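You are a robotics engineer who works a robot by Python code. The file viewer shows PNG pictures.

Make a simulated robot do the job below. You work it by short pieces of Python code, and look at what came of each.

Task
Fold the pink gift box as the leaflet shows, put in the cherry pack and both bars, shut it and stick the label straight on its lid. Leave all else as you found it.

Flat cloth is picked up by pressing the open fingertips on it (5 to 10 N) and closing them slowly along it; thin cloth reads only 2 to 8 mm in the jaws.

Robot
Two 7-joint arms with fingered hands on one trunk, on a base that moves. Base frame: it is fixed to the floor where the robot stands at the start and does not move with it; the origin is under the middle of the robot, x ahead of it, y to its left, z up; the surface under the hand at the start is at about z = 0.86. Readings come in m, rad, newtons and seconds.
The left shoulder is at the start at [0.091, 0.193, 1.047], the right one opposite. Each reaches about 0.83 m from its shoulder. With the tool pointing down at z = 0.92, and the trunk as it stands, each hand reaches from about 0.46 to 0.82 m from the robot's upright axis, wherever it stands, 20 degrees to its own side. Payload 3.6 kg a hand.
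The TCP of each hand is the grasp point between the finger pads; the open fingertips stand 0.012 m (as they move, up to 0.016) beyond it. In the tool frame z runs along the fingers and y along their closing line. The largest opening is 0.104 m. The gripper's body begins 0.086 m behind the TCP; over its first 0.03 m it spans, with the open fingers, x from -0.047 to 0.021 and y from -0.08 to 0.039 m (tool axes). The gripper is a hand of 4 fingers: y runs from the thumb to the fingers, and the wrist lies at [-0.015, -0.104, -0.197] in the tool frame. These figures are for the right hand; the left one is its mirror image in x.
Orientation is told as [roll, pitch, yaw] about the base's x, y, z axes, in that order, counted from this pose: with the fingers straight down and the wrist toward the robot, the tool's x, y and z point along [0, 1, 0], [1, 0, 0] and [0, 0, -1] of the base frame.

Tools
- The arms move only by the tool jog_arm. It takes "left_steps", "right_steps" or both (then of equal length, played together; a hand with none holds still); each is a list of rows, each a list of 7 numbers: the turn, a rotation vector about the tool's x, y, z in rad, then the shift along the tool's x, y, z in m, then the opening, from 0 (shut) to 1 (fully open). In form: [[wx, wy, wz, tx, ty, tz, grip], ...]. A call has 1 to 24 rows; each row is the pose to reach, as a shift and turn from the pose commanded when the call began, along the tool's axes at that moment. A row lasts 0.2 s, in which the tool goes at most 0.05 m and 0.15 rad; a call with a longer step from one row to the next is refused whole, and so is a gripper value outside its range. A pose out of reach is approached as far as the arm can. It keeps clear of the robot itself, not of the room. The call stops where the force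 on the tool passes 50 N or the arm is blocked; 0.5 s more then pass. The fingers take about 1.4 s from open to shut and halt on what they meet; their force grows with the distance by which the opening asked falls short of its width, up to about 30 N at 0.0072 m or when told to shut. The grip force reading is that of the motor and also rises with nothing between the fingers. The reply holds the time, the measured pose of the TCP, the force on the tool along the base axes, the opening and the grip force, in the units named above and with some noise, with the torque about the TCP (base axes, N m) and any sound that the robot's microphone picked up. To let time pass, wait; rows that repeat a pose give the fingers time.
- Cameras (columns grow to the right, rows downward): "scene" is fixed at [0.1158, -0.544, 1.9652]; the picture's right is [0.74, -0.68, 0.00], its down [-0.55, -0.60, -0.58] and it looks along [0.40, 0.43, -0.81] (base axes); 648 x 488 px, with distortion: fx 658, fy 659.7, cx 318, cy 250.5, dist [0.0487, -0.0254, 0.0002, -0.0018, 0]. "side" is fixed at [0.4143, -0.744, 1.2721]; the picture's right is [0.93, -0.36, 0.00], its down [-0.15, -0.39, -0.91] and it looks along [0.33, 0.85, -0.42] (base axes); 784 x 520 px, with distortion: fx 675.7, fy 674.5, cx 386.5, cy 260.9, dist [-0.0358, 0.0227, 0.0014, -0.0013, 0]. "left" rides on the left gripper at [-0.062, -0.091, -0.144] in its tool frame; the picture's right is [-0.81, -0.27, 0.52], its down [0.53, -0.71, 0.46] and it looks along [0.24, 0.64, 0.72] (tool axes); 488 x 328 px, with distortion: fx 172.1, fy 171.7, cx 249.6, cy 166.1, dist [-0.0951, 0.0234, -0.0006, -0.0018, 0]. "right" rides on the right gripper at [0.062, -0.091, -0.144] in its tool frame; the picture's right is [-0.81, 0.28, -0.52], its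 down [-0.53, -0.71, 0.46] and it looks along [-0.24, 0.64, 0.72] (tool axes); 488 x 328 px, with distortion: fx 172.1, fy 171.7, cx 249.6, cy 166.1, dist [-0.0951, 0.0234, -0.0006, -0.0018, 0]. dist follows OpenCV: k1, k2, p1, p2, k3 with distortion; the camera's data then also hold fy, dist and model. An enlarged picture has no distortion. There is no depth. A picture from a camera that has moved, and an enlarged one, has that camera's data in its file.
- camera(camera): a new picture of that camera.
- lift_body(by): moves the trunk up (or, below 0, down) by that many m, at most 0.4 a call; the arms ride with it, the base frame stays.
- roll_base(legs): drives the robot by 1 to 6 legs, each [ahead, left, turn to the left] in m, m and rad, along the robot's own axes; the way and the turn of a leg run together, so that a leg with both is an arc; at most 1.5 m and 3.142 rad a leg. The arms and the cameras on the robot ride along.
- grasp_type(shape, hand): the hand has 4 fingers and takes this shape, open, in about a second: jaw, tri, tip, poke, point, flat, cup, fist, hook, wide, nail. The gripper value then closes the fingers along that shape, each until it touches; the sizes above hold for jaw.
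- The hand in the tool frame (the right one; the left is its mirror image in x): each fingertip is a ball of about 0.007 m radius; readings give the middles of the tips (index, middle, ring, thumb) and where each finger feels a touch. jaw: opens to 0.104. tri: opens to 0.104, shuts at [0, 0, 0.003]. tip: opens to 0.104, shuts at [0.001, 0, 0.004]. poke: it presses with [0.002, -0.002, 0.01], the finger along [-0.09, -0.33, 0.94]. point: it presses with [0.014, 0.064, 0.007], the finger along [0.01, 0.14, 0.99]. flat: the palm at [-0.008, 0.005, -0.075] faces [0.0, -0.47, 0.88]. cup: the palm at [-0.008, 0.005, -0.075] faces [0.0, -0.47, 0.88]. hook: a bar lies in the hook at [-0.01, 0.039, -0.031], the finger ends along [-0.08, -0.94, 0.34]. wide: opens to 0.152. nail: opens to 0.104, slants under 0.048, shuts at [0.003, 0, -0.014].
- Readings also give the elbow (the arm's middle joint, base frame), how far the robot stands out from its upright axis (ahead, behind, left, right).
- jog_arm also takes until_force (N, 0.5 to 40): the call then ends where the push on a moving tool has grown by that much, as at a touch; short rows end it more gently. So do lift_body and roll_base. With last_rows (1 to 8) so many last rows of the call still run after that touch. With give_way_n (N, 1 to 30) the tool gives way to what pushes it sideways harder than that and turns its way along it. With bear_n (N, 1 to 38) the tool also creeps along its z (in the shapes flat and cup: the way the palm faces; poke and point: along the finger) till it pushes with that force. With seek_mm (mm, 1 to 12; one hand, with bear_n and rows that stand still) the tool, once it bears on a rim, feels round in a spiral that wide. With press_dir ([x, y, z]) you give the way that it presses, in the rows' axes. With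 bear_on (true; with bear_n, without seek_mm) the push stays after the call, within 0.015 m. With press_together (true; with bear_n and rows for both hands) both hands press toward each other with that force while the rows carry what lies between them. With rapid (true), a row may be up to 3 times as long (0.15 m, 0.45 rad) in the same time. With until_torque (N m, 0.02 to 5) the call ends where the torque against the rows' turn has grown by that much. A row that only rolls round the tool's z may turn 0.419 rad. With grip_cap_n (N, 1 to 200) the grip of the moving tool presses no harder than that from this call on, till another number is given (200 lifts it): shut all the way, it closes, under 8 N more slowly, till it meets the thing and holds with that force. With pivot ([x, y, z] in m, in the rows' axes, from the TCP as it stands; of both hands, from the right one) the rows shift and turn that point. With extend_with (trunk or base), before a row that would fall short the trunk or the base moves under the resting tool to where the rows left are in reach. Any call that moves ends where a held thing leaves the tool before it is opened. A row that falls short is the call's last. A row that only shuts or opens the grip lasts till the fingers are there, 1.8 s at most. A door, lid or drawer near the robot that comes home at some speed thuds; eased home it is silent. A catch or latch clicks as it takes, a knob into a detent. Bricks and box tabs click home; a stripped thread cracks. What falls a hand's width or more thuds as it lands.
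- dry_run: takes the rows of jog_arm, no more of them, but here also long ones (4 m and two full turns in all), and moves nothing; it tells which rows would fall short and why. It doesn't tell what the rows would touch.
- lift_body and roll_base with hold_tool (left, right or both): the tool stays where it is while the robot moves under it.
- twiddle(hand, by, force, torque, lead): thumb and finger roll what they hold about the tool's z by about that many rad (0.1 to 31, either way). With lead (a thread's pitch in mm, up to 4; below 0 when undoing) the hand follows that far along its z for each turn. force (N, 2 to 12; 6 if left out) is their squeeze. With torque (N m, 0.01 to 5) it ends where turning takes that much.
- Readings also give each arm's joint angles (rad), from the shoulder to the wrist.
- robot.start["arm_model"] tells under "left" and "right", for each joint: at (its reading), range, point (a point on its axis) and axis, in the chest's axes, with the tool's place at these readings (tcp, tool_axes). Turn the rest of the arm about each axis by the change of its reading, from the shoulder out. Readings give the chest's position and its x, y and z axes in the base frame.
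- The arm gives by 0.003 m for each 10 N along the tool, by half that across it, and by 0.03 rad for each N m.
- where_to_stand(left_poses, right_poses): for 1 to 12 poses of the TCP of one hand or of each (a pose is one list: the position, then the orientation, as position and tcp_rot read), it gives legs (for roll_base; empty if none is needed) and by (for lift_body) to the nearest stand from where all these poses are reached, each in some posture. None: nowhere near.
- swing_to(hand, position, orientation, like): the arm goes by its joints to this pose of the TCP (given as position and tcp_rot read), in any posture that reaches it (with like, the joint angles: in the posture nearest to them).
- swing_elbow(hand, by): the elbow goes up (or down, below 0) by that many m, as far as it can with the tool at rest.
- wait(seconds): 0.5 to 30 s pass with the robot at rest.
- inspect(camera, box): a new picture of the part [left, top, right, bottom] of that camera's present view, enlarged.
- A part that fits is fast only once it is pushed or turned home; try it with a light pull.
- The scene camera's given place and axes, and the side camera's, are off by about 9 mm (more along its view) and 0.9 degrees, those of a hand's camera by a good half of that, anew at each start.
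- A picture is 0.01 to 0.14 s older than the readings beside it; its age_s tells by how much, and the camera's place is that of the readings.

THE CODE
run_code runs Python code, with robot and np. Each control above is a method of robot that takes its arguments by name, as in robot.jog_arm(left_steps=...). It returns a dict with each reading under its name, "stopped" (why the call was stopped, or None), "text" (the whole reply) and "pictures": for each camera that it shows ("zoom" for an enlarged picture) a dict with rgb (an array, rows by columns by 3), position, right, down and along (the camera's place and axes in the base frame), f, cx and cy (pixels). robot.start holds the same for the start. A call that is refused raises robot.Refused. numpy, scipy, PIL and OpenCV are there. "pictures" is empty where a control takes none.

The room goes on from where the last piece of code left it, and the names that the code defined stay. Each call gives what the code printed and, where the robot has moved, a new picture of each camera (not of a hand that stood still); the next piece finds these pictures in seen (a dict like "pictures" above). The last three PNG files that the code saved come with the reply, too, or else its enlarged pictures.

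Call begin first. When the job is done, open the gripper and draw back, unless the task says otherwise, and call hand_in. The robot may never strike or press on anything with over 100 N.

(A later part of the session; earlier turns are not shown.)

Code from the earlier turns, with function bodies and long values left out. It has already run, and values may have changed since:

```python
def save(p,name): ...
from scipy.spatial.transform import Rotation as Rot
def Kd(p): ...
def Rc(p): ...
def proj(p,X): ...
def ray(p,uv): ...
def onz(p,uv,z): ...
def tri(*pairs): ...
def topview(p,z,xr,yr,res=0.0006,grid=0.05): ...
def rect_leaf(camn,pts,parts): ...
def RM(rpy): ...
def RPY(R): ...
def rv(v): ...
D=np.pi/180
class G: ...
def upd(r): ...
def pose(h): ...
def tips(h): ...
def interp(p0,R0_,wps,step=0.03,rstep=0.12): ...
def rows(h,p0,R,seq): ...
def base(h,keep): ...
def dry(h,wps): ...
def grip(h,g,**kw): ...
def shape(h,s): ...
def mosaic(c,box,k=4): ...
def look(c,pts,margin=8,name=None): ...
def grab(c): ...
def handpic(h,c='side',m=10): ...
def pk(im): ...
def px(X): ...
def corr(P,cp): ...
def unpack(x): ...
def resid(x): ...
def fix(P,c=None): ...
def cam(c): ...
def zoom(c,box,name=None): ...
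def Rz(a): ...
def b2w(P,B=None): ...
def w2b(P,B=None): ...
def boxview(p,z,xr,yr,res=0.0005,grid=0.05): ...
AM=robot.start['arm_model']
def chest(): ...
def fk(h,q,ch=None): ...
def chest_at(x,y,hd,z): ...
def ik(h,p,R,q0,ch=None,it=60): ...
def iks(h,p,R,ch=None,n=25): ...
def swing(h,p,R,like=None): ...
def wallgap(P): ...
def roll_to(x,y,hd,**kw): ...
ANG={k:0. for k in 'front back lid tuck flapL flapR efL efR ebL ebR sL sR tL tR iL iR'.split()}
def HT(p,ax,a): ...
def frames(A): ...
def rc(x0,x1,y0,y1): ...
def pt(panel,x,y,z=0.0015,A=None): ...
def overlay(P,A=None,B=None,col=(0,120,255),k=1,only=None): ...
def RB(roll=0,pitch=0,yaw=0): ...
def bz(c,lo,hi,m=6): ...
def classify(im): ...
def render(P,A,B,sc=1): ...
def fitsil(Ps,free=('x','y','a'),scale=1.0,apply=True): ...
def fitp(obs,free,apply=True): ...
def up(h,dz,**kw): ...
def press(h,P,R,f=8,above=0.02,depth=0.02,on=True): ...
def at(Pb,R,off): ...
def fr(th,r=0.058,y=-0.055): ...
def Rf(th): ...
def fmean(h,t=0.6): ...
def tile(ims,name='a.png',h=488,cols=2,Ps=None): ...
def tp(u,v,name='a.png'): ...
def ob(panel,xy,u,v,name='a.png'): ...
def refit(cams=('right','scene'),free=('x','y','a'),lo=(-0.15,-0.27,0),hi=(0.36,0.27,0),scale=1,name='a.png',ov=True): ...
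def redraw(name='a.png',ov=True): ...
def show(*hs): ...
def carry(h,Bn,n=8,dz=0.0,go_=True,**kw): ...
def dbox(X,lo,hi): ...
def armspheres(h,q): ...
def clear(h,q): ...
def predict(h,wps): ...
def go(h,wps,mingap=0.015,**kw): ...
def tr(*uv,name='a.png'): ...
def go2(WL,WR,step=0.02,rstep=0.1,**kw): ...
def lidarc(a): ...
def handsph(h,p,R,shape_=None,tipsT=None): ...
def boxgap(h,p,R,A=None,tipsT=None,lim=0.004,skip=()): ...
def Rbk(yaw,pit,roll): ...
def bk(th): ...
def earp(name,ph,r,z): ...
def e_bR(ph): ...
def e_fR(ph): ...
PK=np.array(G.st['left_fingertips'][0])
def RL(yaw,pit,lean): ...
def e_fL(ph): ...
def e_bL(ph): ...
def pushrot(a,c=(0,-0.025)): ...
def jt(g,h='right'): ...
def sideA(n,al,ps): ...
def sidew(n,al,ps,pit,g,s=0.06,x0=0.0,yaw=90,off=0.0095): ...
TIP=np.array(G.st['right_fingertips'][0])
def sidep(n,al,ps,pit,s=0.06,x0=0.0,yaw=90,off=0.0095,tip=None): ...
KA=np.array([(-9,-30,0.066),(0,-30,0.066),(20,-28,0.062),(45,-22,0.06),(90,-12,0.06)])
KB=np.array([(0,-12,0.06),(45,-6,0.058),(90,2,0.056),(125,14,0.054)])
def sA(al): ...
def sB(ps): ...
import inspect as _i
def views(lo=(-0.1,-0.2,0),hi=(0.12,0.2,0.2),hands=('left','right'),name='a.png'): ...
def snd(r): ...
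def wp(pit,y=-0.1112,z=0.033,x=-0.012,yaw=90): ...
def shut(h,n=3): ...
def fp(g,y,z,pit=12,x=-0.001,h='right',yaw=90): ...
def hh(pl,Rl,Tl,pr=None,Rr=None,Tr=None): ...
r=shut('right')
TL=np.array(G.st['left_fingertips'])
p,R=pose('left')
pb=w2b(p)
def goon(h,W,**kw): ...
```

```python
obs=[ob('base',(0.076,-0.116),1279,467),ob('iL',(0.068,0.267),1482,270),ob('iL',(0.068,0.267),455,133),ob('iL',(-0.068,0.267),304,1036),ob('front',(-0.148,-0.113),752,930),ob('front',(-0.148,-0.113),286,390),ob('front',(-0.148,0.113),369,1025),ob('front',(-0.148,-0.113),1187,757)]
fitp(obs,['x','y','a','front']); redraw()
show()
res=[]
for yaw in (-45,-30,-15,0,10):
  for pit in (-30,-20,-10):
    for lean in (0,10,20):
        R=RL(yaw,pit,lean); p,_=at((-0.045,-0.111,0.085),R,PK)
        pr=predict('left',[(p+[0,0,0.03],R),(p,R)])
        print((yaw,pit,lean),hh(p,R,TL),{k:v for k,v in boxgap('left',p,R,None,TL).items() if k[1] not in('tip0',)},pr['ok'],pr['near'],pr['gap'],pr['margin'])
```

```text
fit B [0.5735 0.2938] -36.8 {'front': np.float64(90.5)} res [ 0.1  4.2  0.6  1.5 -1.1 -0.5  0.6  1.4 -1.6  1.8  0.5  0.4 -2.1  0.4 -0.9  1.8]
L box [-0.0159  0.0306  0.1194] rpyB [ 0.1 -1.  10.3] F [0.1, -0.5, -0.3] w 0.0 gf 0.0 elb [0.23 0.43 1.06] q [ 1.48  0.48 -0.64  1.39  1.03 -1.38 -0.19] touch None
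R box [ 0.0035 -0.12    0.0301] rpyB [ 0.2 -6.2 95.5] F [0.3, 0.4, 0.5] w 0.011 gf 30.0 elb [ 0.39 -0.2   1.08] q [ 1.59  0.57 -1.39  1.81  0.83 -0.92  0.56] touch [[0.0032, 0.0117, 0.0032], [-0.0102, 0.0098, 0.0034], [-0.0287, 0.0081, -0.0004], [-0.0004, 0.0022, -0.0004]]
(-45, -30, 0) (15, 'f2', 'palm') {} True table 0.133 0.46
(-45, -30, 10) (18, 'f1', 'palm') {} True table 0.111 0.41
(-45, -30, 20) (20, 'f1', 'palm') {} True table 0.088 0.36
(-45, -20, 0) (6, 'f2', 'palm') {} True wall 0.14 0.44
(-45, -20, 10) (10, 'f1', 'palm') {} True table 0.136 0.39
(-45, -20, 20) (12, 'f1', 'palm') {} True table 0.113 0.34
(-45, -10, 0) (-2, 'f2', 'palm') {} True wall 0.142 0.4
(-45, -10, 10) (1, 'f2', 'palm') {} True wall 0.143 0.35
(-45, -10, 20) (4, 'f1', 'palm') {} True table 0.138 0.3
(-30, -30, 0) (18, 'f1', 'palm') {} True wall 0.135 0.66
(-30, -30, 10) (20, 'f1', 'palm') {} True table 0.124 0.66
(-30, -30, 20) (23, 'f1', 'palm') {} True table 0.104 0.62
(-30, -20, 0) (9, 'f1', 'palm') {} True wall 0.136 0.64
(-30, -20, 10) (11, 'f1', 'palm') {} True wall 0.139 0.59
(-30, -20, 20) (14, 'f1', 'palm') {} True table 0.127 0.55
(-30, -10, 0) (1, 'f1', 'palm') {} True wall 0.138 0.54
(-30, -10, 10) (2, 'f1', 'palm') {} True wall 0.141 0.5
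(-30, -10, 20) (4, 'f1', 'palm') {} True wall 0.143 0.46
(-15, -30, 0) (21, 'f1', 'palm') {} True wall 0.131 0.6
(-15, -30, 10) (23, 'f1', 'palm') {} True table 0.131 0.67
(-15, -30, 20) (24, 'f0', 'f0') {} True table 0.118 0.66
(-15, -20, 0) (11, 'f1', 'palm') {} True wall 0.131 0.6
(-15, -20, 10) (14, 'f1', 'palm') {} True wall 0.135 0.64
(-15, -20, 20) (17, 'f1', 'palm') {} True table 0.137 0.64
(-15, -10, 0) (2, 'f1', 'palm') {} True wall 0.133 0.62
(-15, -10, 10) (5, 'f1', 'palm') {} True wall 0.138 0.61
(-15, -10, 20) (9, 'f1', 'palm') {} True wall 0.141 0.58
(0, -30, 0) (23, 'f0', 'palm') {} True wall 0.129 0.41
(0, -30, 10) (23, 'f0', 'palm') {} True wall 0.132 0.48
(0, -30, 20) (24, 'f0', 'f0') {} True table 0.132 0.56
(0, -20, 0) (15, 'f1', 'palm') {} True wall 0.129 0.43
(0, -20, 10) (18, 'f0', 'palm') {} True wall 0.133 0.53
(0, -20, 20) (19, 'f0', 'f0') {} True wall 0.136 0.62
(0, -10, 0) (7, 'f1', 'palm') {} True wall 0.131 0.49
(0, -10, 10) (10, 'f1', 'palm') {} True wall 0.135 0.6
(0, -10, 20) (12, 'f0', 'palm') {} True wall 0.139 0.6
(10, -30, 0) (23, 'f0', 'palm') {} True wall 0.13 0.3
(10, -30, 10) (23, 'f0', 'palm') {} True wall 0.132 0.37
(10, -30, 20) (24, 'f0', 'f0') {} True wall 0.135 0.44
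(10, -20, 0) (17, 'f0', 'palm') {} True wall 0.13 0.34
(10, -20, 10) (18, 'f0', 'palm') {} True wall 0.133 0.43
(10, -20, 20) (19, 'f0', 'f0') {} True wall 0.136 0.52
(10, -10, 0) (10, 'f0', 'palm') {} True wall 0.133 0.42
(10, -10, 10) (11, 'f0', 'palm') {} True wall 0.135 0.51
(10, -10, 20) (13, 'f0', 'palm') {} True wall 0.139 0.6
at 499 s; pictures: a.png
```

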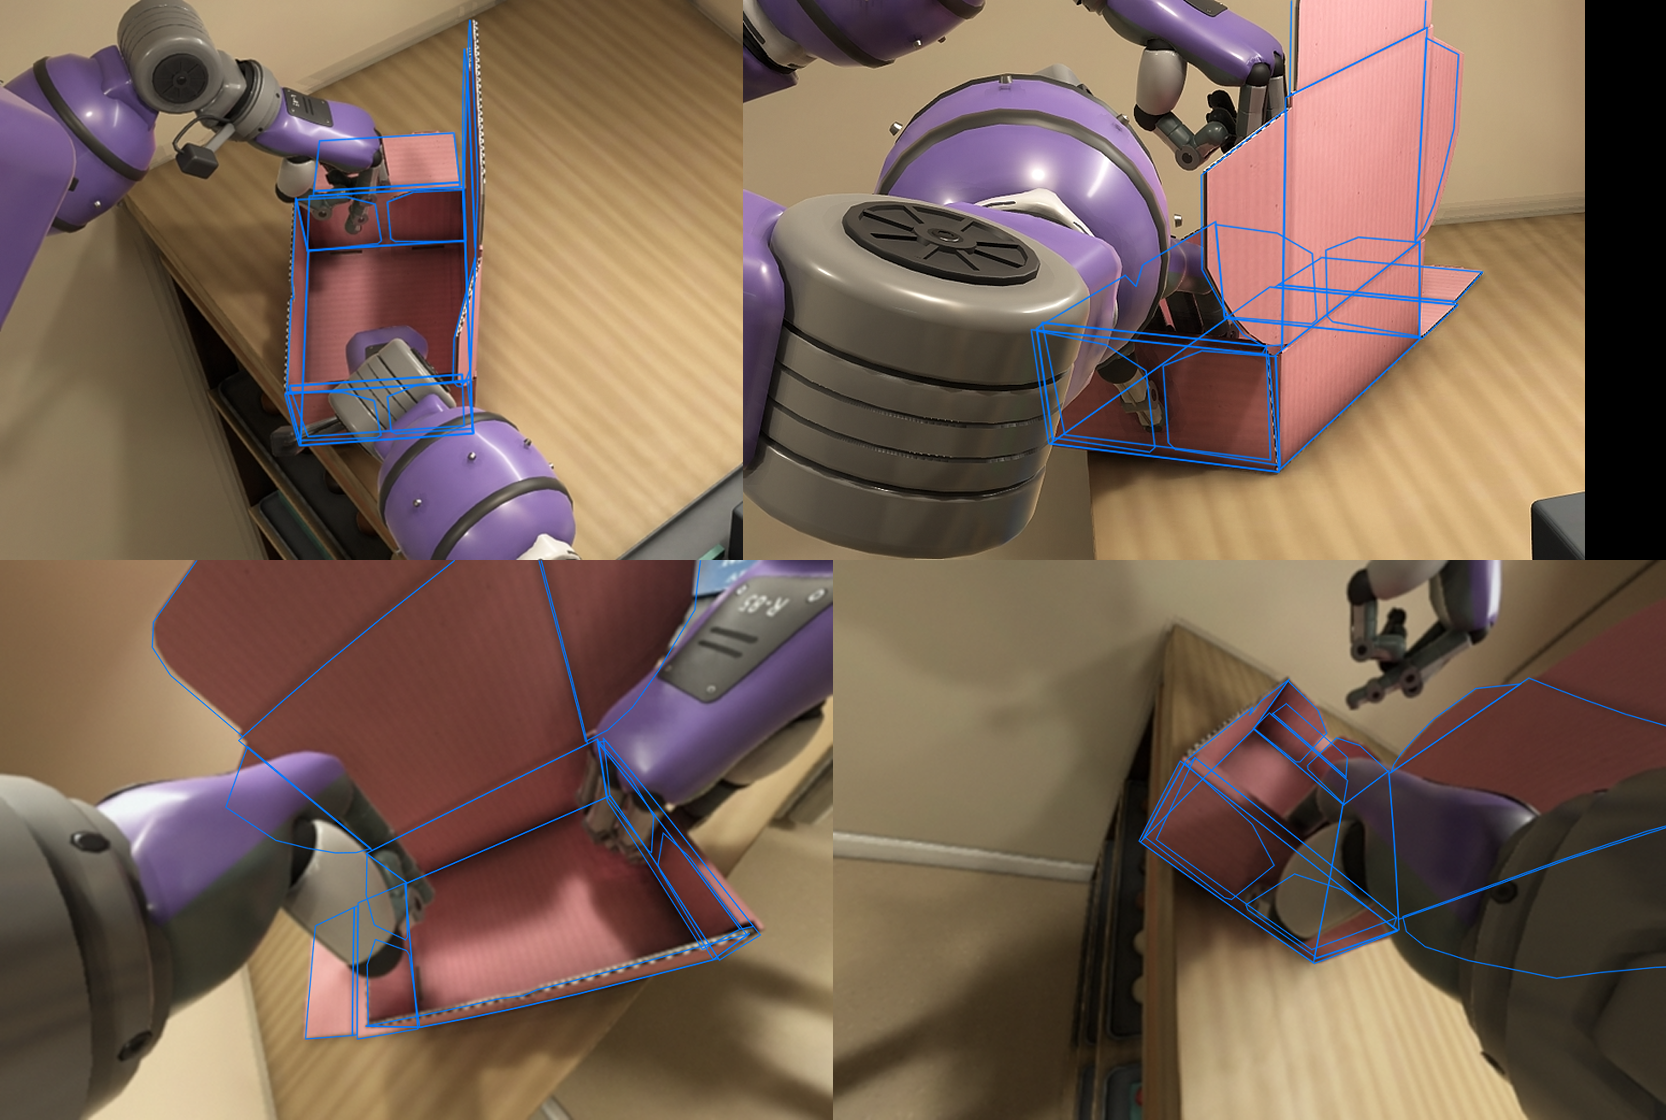

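```python
RP=RL(0,-22,5)
W=[at((-0.05,-0.02,0.125),RP,PK),at((-0.045,-0.09,0.115),RP,PK),at((-0.042,-0.1125,0.10),RP,PK)]
for p,R in W: print(hh(p,R,TL))
go('left',W,step=0.02)
r=go('left',[at((-0.042,-0.1125,0.078),RP,PK)],step=0.002,until_force=2)
p,R=pose('left'); print(np.round(w2b(p+R@PK),4))
show('right')
L=[bz('right',(-0.07,-0.13,0.06),(-0.02,-0.09,0.11)),bz('left',(-0.07,-0.13,0.06),(-0.02,-0.09,0.11)),bz('scene',(-0.08,-0.14,0.05),(0.02,-0.08,0.15)),bz('side',(0.062,-0.12,0.062),(0.082,-0.105,0.082),m=3)]
tile(L)
```

```text
(80, 'f0', 'f0')
(27, 'f0', 'palm')
(17, 'f0', 'palm')
L box [-0.0426 -0.1108  0.1036] rpyB [ -5.2 -21.9   1.9] F [-0.9, -0.4, 0.3] w 0.0 gf 0.0 elb [0.11 0.45 0.98] q [ 0.96  0.63 -0.44  2.03  1.11 -1.09 -0.13] touch None
L box [-0.0431 -0.1096  0.0877] rpyB [ -5.2 -22.    1.9] F [-0.5, -0.1, -0.2] w 0.0 gf 0.1 elb [0.1  0.45 0.97] q [ 0.92  0.63 -0.44  2.01  1.11 -1.06 -0.16] touch [[-0.0003, -0.0015, 0.0069], None, None, None]
   >> stopped in row 11 (left hand): the force on the tool changed by as much as was asked; the commanded pose now lies on the row's line, as far along as the tool got []
[-0.0418 -0.1114  0.0848]
R box [ 0.0037 -0.1201  0.0297] rpyB [-0.1 -6.6 95.6] F [-0.8, 0.8, -0.9] w 0.0103 gf 29.8 elb [ 0.39 -0.21  1.08] q [ 1.59  0.57 -1.39  1.81  0.82 -0.92  0.56] touch [[0.007, 0.0127, 0.0036], [-0.0114, 0.0103, 0.0037], [-0.0281, 0.0081, 0.0009], [0.0007, 0.0013, -0.0006]]
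   >> stopped in row 11 (left hand): the force on the tool changed by as much as was asked; the commanded pose now lies on the row's line, as far along as the tool got []
at 504 s; pictures: scene, left, side, a.png
```

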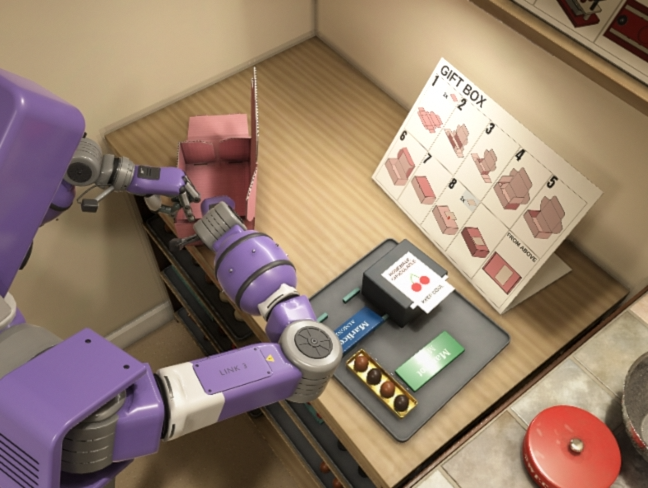

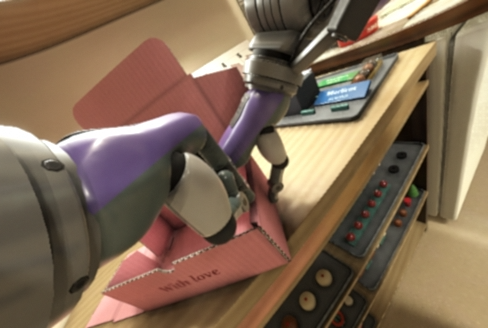

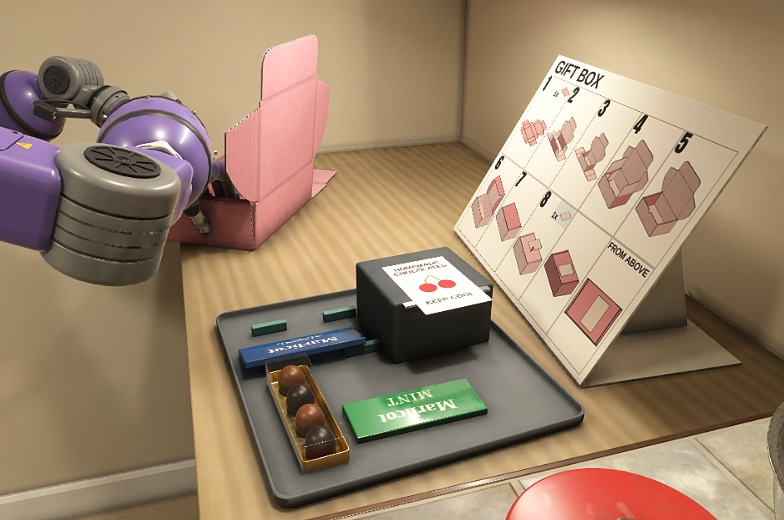

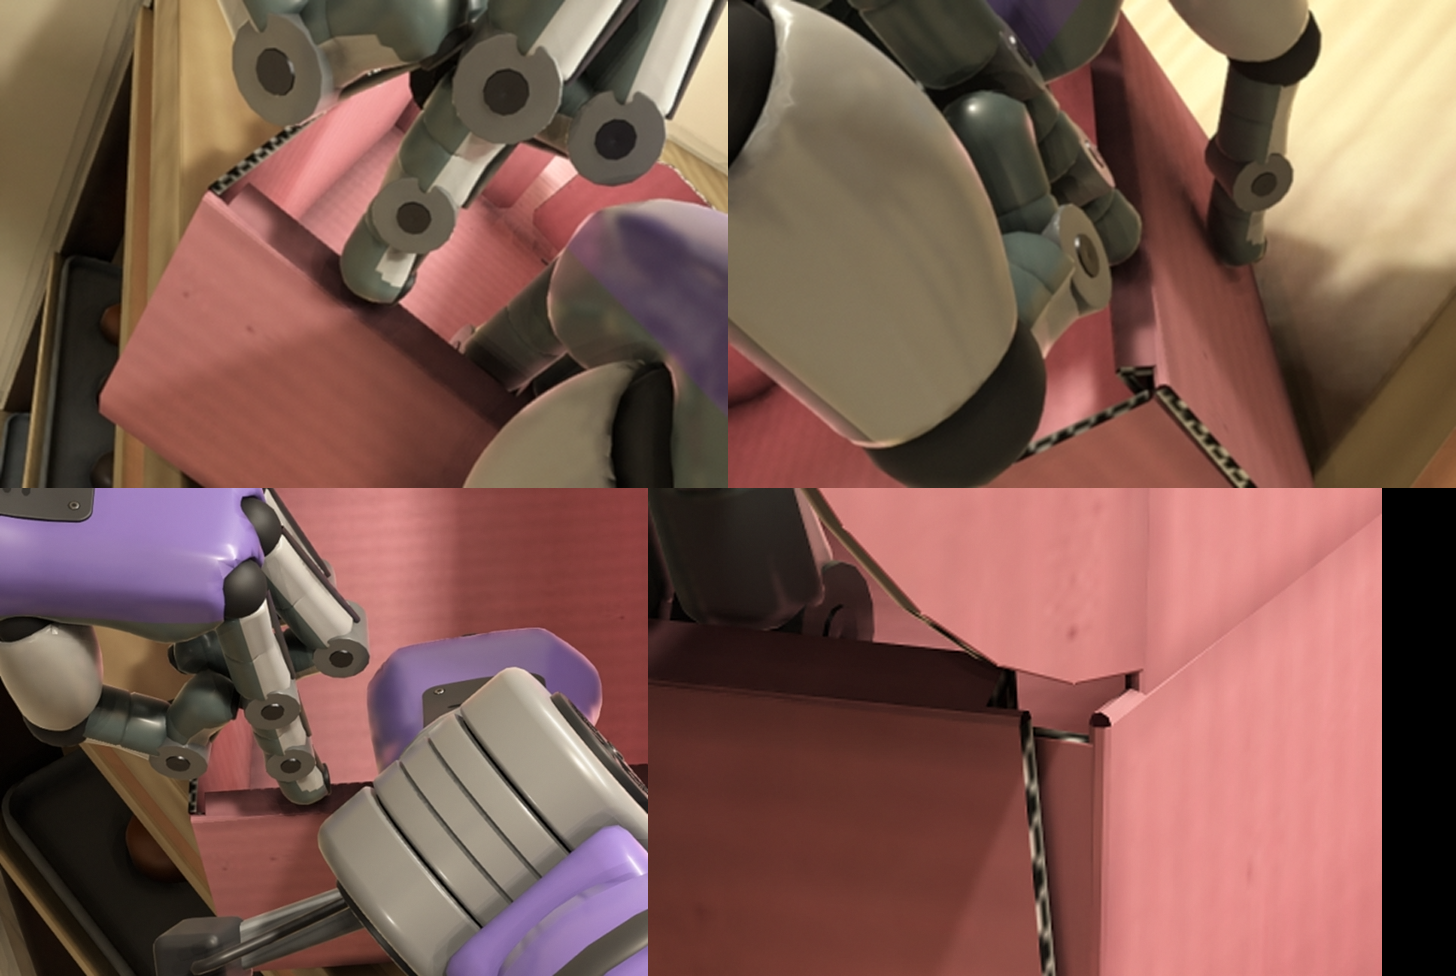

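```python
r=go('left',[at((-0.042,-0.1135,0.083),RP,PK),at((-0.042,-0.1135,0.070),RP,PK)],step=0.0012,until_force=24); print(snd(r))
p,R=pose('left'); print(np.round(w2b(p+R@PK),4), r['left_fingertips'][0])
show('right')
L=[bz('right',(-0.07,-0.13,0.06),(-0.02,-0.09,0.11)),bz('left',(-0.07,-0.13,0.06),(-0.02,-0.09,0.11)),bz('scene',(-0.08,-0.14,0.05),(0.02,-0.08,0.15)),bz('side',(0.062,-0.12,0.062),(0.082,-0.105,0.082),m=3)]
tile(L)
```

```text
L box [-0.0435 -0.1111  0.0867] rpyB [ -5.4 -22.8   2.1] F [0.2, 1.3, 4.1] w 0.0 gf 0.1 elb [0.1  0.45 0.97] q [ 0.91  0.63 -0.44  2.01  1.11 -1.04 -0.17] touch [[0.0023, 0.0024, 0.0099], None, None, None]
   >> stopped in row 14 (left hand): the force on the tool changed by as much as was asked; the commanded pose now lies on the row's line, as far along as the tool got []
[]
[-0.0422 -0.1128  0.0838] [-0.002, 0.001, 0.0034]
R box [ 0.0033 -0.1205  0.0292] rpyB [-0.1 -6.6 95.6] F [-2.5, -0.7, 1.9] w 0.01 gf 30.4 elb [ 0.39 -0.2   1.08] q [ 1.58  0.57 -1.39  1.81  0.83 -0.92  0.56] touch [[0.007, 0.0121, 0.0037], [-0.0108, 0.0101, 0.0046], [-0.0265, 0.0082, 0.0012], [0.0016, 0.0023, -0.0005]]
   >> stopped in row 14 (left hand): the force on the tool changed by as much as was asked; the commanded pose now lies on the row's line, as far along as the tool got []
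at 508 s; pictures: scene, side, a.png
```

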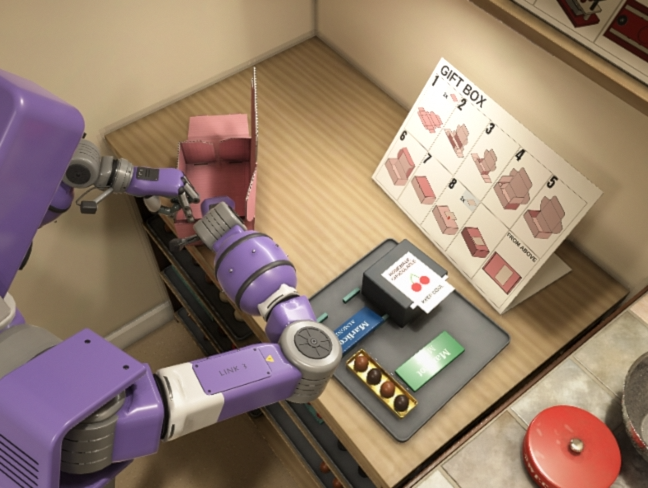

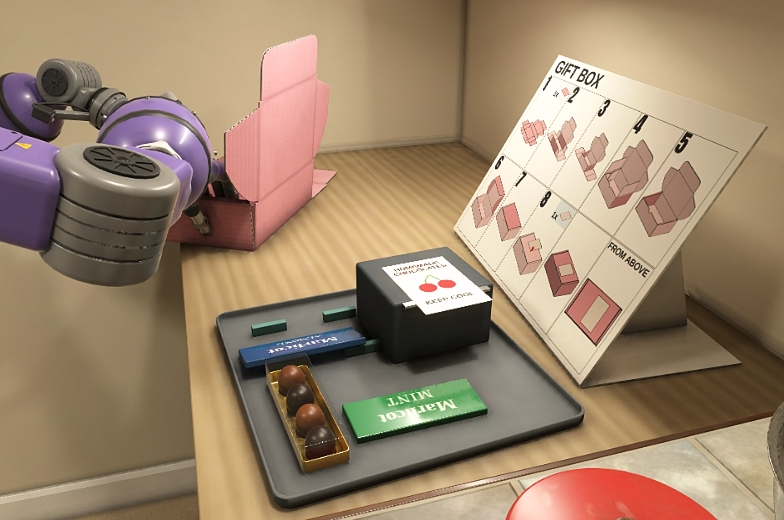

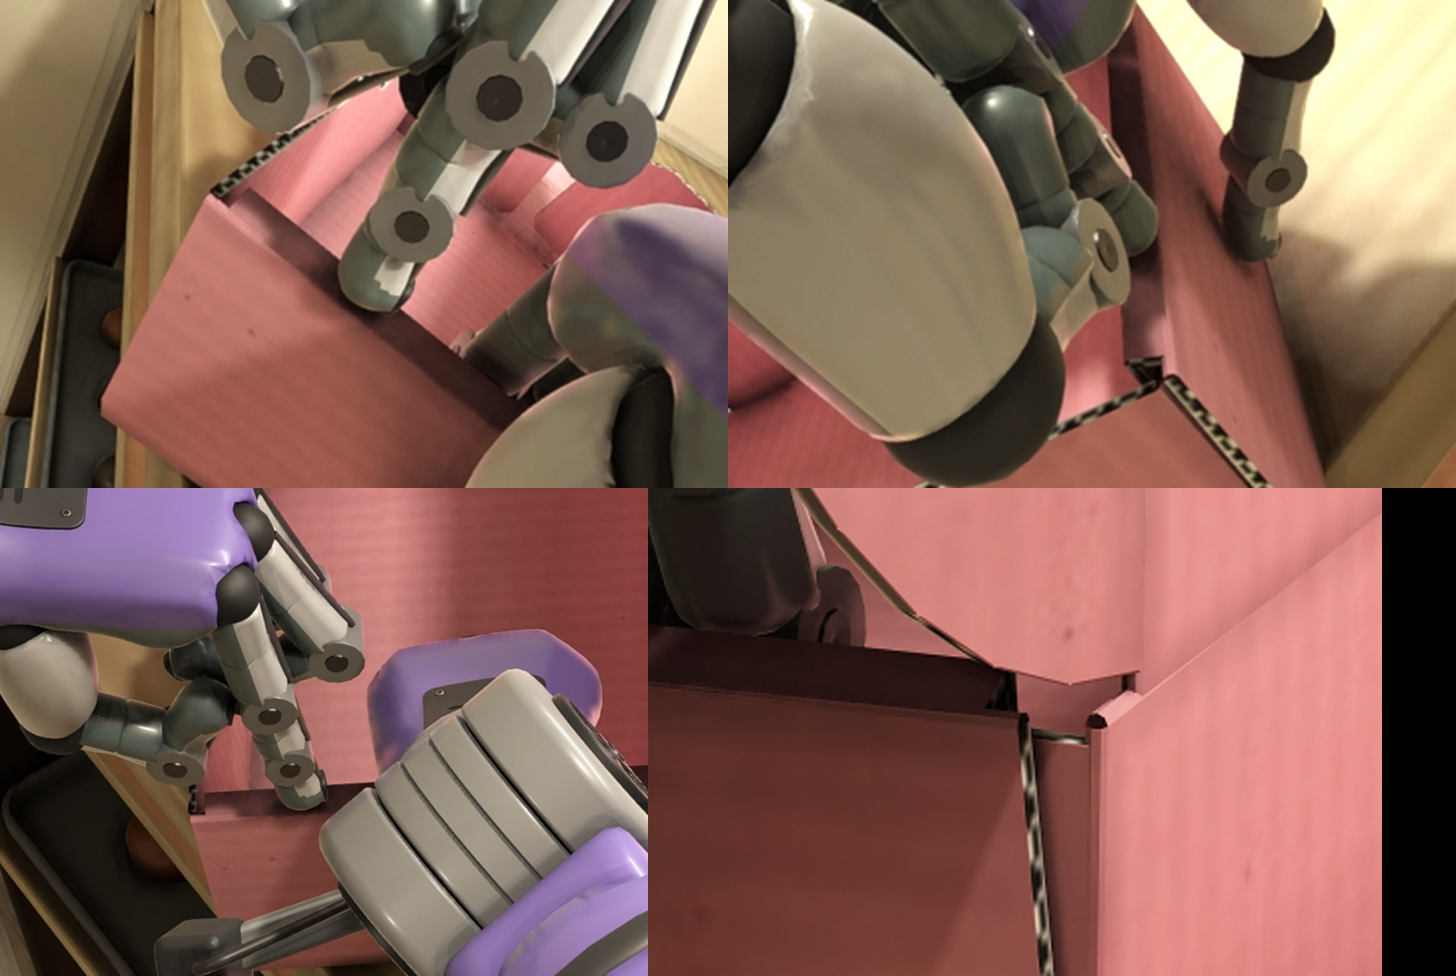

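```python
p,R=pose('left')
r=go('left',[(p,R)]*5,bear_n=30,bear_on=True); print(snd(r))
p,R=pose('left'); print(np.round(w2b(p+R@PK),4), r['left_fingertips'][0]); show('right')
a0=bz('side',(0.062,-0.12,0.062),(0.082,-0.105,0.082),m=3); b0=bz('left',(-0.08,-0.125,0.06),(-0.04,-0.1,0.09))
r=upd(robot.jog_arm(right_steps=[[0,0,0,0,0,0,0.095]]*4)); G.grip['right']=0.095; print(snd(r)); show()
p,R=pose('left'); print(np.round(w2b(p+R@PK),4), r['left_fingertips'][0])
a1=bz('side',(0.062,-0.12,0.062),(0.082,-0.105,0.082),m=3); b1=bz('left',(-0.08,-0.125,0.06),(-0.04,-0.1,0.09))
tile([a0,b0,a1,b1])
```

```text
L box [-0.0449 -0.1116  0.0846] rpyB [ -5.4 -23.1   2.3] F [-1.7, 4.7, 29.7] w 0.0 gf 0.1 elb [0.1  0.44 0.97] q [ 0.9   0.63 -0.44  2.01  1.11 -1.02 -0.18] touch [[0.0022, 0.0045, 0.011], None, None, None]
[]
[-0.0435 -0.1133  0.0817] [-0.002, 0.001, 0.0034]
R box [ 0.0032 -0.1209  0.0287] rpyB [-0.1 -6.6 95.6] F [0.2, 0.9, -0.3] w 0.01 gf 29.7 elb [ 0.39 -0.2   1.08] q [ 1.58  0.57 -1.39  1.8   0.83 -0.92  0.55] touch [[0.0069, 0.0123, 0.0034], [-0.0111, 0.0107, 0.0038], [-0.0269, 0.0095, 0.0018], [0.001, 0.0028, -0.0004]]
['heard: click, click']
L box [-0.0444 -0.1118  0.0844] rpyB [ -5.4 -23.3   2.2] F [-2.9, 1.4, 29.4] w 0.0 gf 0.0 elb [0.1  0.44 0.97] q [ 0.9   0.63 -0.44  2.01  1.11 -1.02 -0.18] touch [[0.0026, 0.0027, 0.0099], None, None, None]
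R box [ 0.0029 -0.1207  0.0275] rpyB [-0.1 -6.5 95.5] F [2.8, 4.4, -0.1] w 0.0124 gf 11.5 elb [ 0.39 -0.2   1.07] q [ 1.58  0.57 -1.39  1.8   0.83 -0.92  0.55] touch [[0.0064, 0.0104, 0.0044], [-0.0103, 0.0083, 0.0025], [-0.0274, 0.0056, 0.0008], [-0.0005, -0.0001, 0.0015]]
   >> None ['heard: click, click']
[-0.043  -0.1135  0.0816] [-0.002, 0.001, 0.0034]
at 510 s; pictures: scene, side, a.png
```

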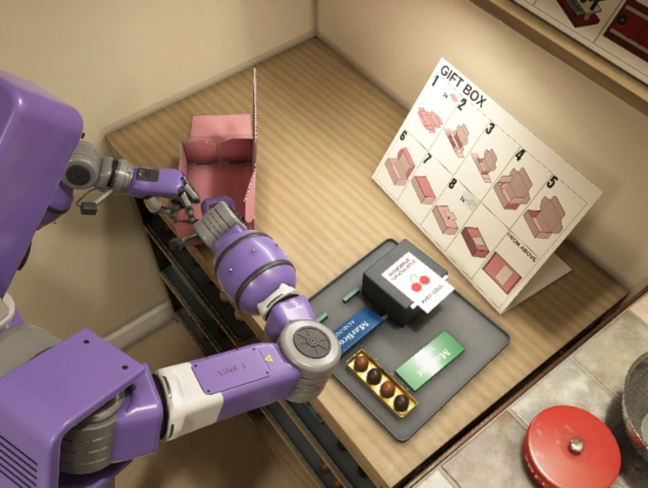

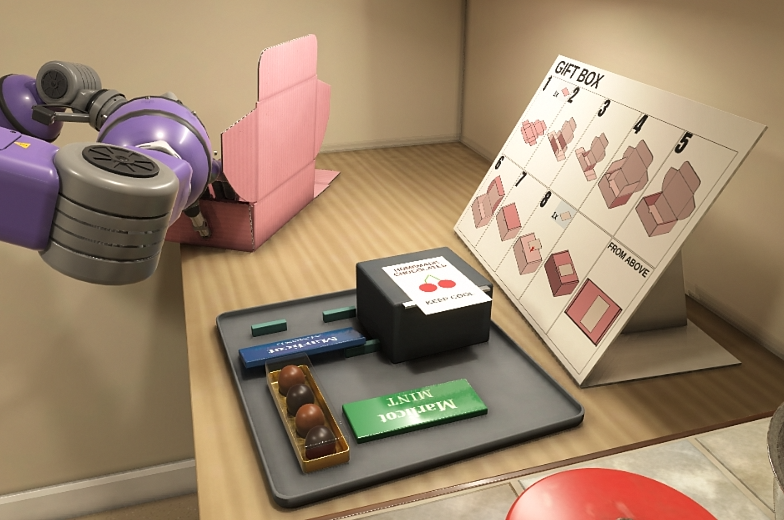

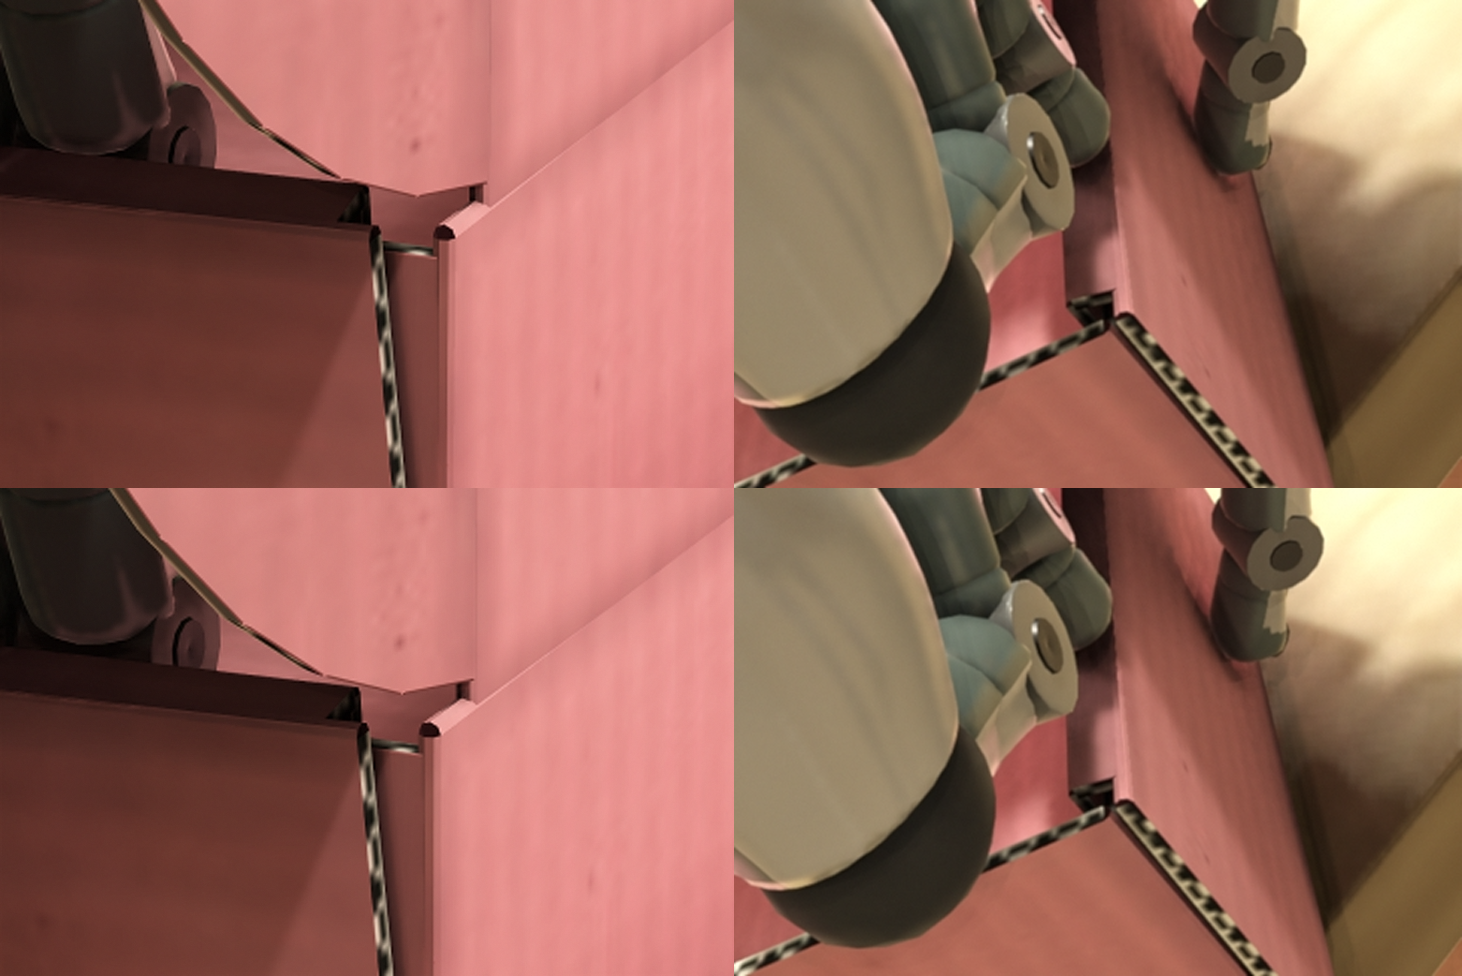

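```python
p,R=pose('right'); pb=w2b(p); pb[1]=-0.115
r=go('right',[(b2w(pb),RB(0,-4,92),0.3)],step=0.002); print(snd(r))
r=upd(robot.wait(seconds=1.0)); print(snd(r)); show('left')
a0=bz('side',(0.062,-0.12,0.062),(0.082,-0.105,0.082),m=3)
r=goon('left',[at((-0.044,-0.113,0.10),RP,PK)],step=0.005); print(snd(r))
r=go('left',[at((-0.045,-0.07,0.12),RP,PK),at((-0.02,0.04,0.12),RL(5,-5,0),PK)],step=0.02); print(snd(r)); show('right')
a1=bz('side',(0.062,-0.12,0.062),(0.082,-0.105,0.082),m=3); b1=bz('left',(-0.06,-0.115,0),(0.06,-0.1,0.03))
tile([a0,a1,b1])
```

```text
R box [ 0.0039 -0.1157  0.0285] rpyB [-0.2 -4.1 92.2] F [-0.5, -0.7, -0.2] w 0.0297 gf 0.0 elb [ 0.4  -0.19  1.08] q [ 1.6   0.53 -1.39  1.78  0.82 -0.99  0.61] touch None
[]
[]
L box [-0.0444 -0.1114  0.0825] rpyB [ -5.3 -23.3   2.4] F [-2.3, 4.6, 30.2] w 0.0 gf 0.0 elb [0.1  0.44 0.97] q [ 0.9   0.63 -0.44  2.01  1.11 -1.02 -0.18] touch [[0.0013, 0.0044, 0.0104], None, None, None]
!! off target [ 0.0014 -0.0025 -0.0149]
L box [-0.0427 -0.1124  0.088 ] rpyB [ -5.5 -20.3   1.9] F [-0.1, -0.6, 0.4] w 0.0 gf 0.1 elb [0.11 0.45 0.97] q [ 0.94  0.63 -0.46  2.01  1.1  -1.09 -0.14] touch None
[]
L box [-0.0227  0.0432  0.1209] rpyB [-0.2 -5.   5. ] F [0.2, 0.0, 0.2] w 0.0 gf 0.0 elb [0.22 0.44 1.06] q [ 1.46  0.51 -0.59  1.35  1.14 -1.34 -0.36] touch None
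[]
R box [ 0.0039 -0.1168  0.0279] rpyB [-0.1 -3.8 92. ] F [-0.6, -0.8, 0.2] w 0.0297 gf 0.0 elb [ 0.4  -0.19  1.08] q [ 1.6   0.53 -1.39  1.78  0.81 -1.    0.61] touch None
at 517 s; pictures: scene, right, left, side, a.png
```

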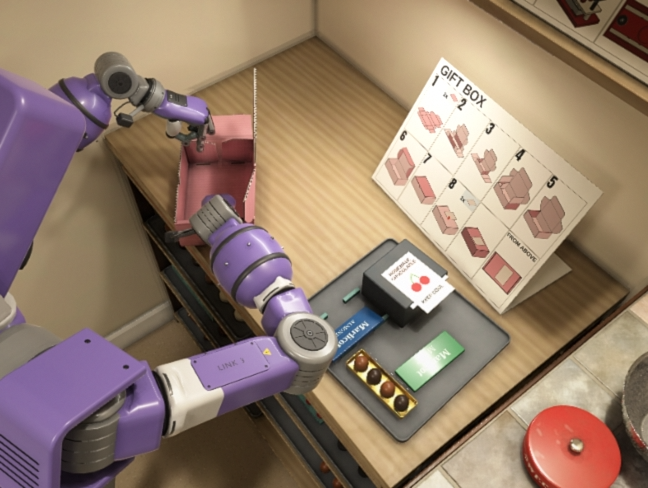

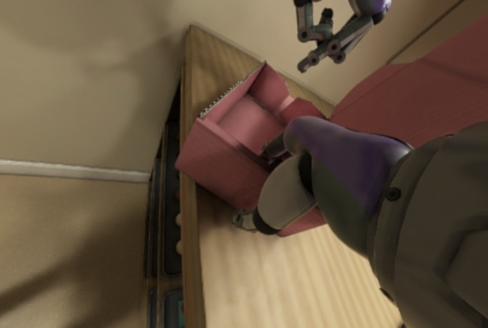

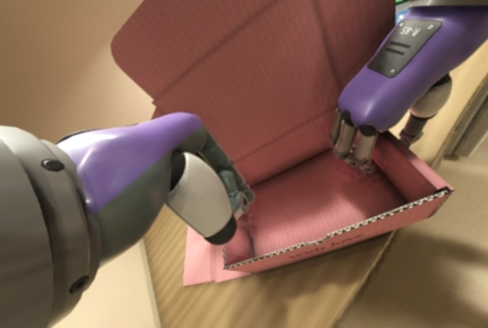

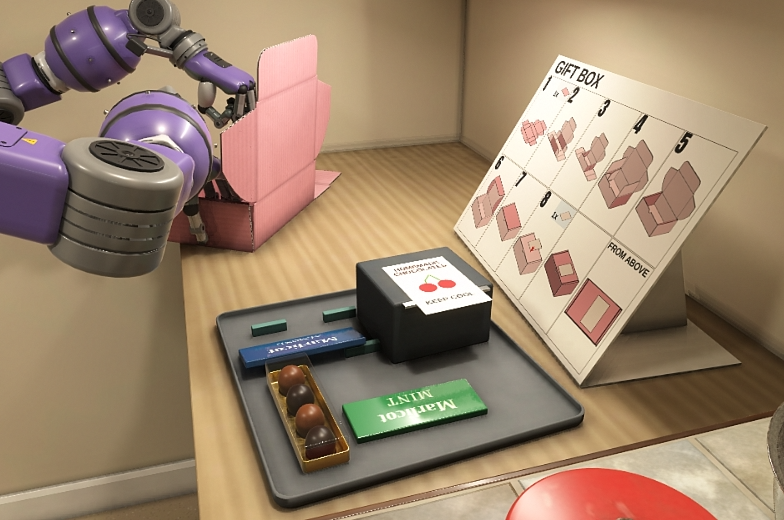

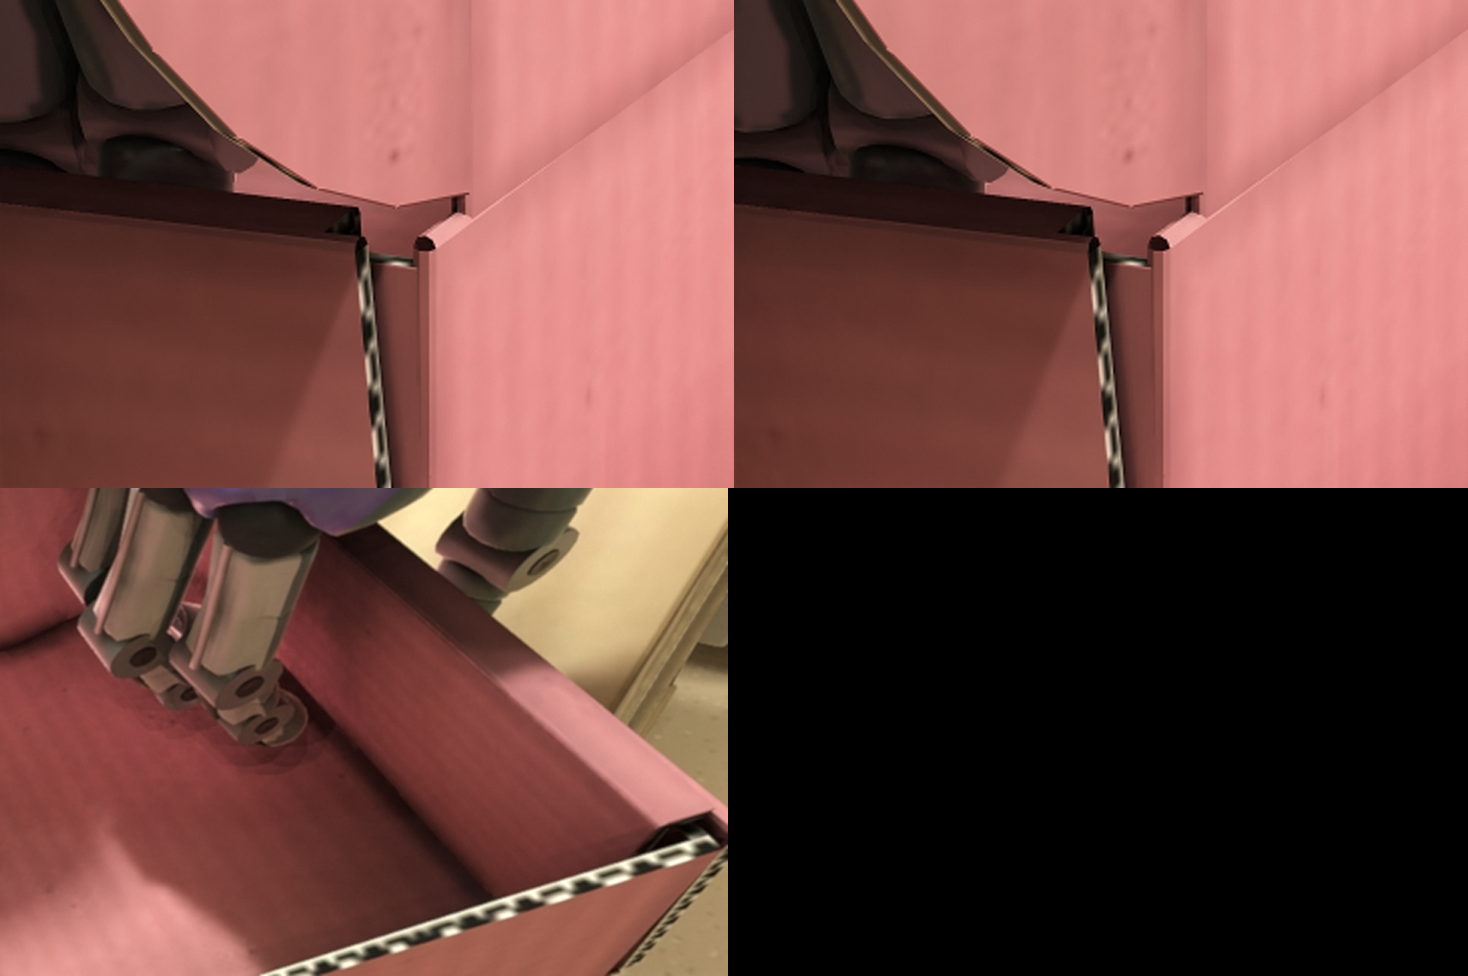

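```python
ANG.update({'sR':90,'tR':88,'iR':92,'back':87,'front':90})
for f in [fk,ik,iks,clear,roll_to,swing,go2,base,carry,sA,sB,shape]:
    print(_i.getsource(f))
print(KA,KB,TIP)
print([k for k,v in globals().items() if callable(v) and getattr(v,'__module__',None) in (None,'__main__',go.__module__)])
```

```text
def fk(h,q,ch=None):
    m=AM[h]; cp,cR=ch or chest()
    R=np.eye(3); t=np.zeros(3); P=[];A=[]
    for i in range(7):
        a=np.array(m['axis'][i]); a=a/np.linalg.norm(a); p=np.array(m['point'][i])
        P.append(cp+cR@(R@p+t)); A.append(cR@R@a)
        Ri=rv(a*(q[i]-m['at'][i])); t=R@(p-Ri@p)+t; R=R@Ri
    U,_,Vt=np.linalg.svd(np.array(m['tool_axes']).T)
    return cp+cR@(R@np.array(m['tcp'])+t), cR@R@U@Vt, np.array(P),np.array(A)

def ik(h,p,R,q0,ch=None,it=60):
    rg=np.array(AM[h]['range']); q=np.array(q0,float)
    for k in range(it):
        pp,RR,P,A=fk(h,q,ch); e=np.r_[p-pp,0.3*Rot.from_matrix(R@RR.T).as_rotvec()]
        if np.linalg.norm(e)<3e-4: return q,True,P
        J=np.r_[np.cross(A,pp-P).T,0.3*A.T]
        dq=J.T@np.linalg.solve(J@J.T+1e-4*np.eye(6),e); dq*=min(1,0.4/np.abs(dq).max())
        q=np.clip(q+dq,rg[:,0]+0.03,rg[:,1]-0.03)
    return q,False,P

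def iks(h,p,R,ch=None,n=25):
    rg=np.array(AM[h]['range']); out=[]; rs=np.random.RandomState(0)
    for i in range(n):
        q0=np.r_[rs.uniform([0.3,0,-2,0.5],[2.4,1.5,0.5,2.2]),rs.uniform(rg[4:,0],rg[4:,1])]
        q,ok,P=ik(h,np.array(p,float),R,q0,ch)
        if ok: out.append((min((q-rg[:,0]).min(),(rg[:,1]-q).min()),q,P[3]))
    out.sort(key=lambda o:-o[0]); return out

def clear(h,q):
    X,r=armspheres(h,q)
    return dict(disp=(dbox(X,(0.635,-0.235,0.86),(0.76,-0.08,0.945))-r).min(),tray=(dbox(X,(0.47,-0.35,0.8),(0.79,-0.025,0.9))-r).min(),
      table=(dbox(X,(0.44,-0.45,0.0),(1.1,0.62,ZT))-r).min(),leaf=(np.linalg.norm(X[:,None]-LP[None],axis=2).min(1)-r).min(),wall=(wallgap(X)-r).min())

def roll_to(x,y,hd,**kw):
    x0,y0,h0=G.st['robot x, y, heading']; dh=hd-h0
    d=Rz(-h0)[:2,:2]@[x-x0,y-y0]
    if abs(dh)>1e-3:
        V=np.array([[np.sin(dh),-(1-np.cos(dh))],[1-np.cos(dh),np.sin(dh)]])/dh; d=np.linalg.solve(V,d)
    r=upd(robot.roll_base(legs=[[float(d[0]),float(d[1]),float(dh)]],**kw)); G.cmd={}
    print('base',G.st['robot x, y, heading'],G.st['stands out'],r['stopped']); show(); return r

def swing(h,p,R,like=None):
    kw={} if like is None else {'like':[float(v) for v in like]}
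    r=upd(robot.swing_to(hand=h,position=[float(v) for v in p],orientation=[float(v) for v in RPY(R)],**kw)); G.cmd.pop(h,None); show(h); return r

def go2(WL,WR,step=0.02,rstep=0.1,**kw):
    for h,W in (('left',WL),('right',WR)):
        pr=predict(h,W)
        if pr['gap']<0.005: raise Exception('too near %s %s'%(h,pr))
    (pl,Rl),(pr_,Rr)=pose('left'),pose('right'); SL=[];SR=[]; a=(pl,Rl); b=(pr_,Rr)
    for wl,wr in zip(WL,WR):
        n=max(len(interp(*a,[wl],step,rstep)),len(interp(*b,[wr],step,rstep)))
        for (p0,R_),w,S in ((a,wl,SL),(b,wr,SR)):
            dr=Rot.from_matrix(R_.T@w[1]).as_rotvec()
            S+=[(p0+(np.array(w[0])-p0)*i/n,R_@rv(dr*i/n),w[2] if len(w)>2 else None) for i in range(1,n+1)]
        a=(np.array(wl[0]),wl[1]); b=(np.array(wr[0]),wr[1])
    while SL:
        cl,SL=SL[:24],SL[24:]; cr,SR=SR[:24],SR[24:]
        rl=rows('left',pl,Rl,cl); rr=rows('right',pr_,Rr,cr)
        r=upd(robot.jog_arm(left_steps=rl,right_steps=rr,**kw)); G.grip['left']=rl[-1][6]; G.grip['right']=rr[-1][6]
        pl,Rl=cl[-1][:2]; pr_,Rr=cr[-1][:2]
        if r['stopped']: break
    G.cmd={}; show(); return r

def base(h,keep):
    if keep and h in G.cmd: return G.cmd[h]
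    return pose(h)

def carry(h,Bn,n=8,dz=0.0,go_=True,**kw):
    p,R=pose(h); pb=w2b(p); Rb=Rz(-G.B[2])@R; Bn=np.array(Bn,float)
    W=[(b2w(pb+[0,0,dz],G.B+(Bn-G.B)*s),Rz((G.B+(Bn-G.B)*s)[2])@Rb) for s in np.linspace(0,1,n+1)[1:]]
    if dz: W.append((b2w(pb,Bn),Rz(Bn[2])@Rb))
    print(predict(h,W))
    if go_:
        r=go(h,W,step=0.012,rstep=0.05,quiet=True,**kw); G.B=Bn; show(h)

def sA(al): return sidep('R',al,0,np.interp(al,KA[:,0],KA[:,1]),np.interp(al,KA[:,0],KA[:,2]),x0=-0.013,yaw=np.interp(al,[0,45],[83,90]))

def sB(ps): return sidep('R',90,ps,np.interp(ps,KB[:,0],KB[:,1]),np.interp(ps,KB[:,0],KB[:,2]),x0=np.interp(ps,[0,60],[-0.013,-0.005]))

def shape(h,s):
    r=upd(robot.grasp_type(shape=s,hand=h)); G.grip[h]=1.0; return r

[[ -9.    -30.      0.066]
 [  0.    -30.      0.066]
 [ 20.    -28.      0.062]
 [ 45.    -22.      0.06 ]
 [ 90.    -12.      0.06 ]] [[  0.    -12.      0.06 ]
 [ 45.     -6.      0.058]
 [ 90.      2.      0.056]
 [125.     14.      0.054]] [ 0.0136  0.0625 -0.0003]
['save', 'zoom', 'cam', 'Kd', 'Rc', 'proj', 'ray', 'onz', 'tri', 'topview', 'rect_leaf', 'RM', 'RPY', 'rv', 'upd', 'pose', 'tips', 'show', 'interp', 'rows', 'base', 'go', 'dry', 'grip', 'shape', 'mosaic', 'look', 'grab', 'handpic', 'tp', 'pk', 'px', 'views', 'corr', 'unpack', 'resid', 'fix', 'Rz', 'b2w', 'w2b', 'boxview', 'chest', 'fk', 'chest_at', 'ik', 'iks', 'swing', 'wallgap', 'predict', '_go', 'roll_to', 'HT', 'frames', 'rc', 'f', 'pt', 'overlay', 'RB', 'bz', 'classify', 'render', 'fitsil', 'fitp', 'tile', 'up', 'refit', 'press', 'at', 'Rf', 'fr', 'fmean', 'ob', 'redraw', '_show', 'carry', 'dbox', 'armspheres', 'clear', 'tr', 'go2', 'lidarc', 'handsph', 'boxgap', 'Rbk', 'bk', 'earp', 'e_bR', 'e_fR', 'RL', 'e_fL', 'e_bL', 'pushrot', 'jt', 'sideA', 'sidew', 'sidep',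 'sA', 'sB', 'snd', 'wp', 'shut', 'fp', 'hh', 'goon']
at 517 s; pictures: none, as the robot has not moved
```

```python
TIPL=TIP*[-1,1,1]; PKR=PK*[-1,1,1]
def lA(al,y0=65,x0=-0.03): return sidep('L',al,0,np.interp(al,KA[:,0],KA[:,1]),np.interp(al,KA[:,0],KA[:,2]),x0=x0,yaw=np.interp(al,[0,30,90],[y0,y0,max(y0,80)]),tip=TIPL)
def lB(ps,y1=80,x0=-0.03): return sidep('L',90,ps,np.interp(ps,KB[:,0],KB[:,1]),np.interp(ps,KB[:,0],KB[:,2]),x0=np.interp(ps,[0,60],[x0,-0.01]),yaw=np.interp(ps,[0,60],[y1,max(y1,85)]),tip=TIPL)
def evalpath(h,W,st,q0):
    ch=chest_at(*st); rg=np.array(AM[h]['range']); q=np.array(q0); mm=9; C={}; ok=True
    sv={k:G.st[k] for k in ('chest position','chest axes')}
    G.st['chest position']=list(ch[0]); G.st['chest axes']=[list(c) for c in ch[1].T]
    try:
        for w in W:
            q,o,P=ik(h,w[0],w[1],q); ok&=o; mm=min(mm,(q-rg[:,0]).min(),(rg[:,1]-q).min())
            for k,v in clear(h,q).items(): C[k]=min(C.get(k,9),v)
    finally: G.st.update(sv)
    k=min(C,key=C.get); return ok,round(float(mm),2),k,round(float(C[k]),3),round(float(C['wall']),3)
```

```text
at 517 s; pictures: none, as the robot has not moved
```

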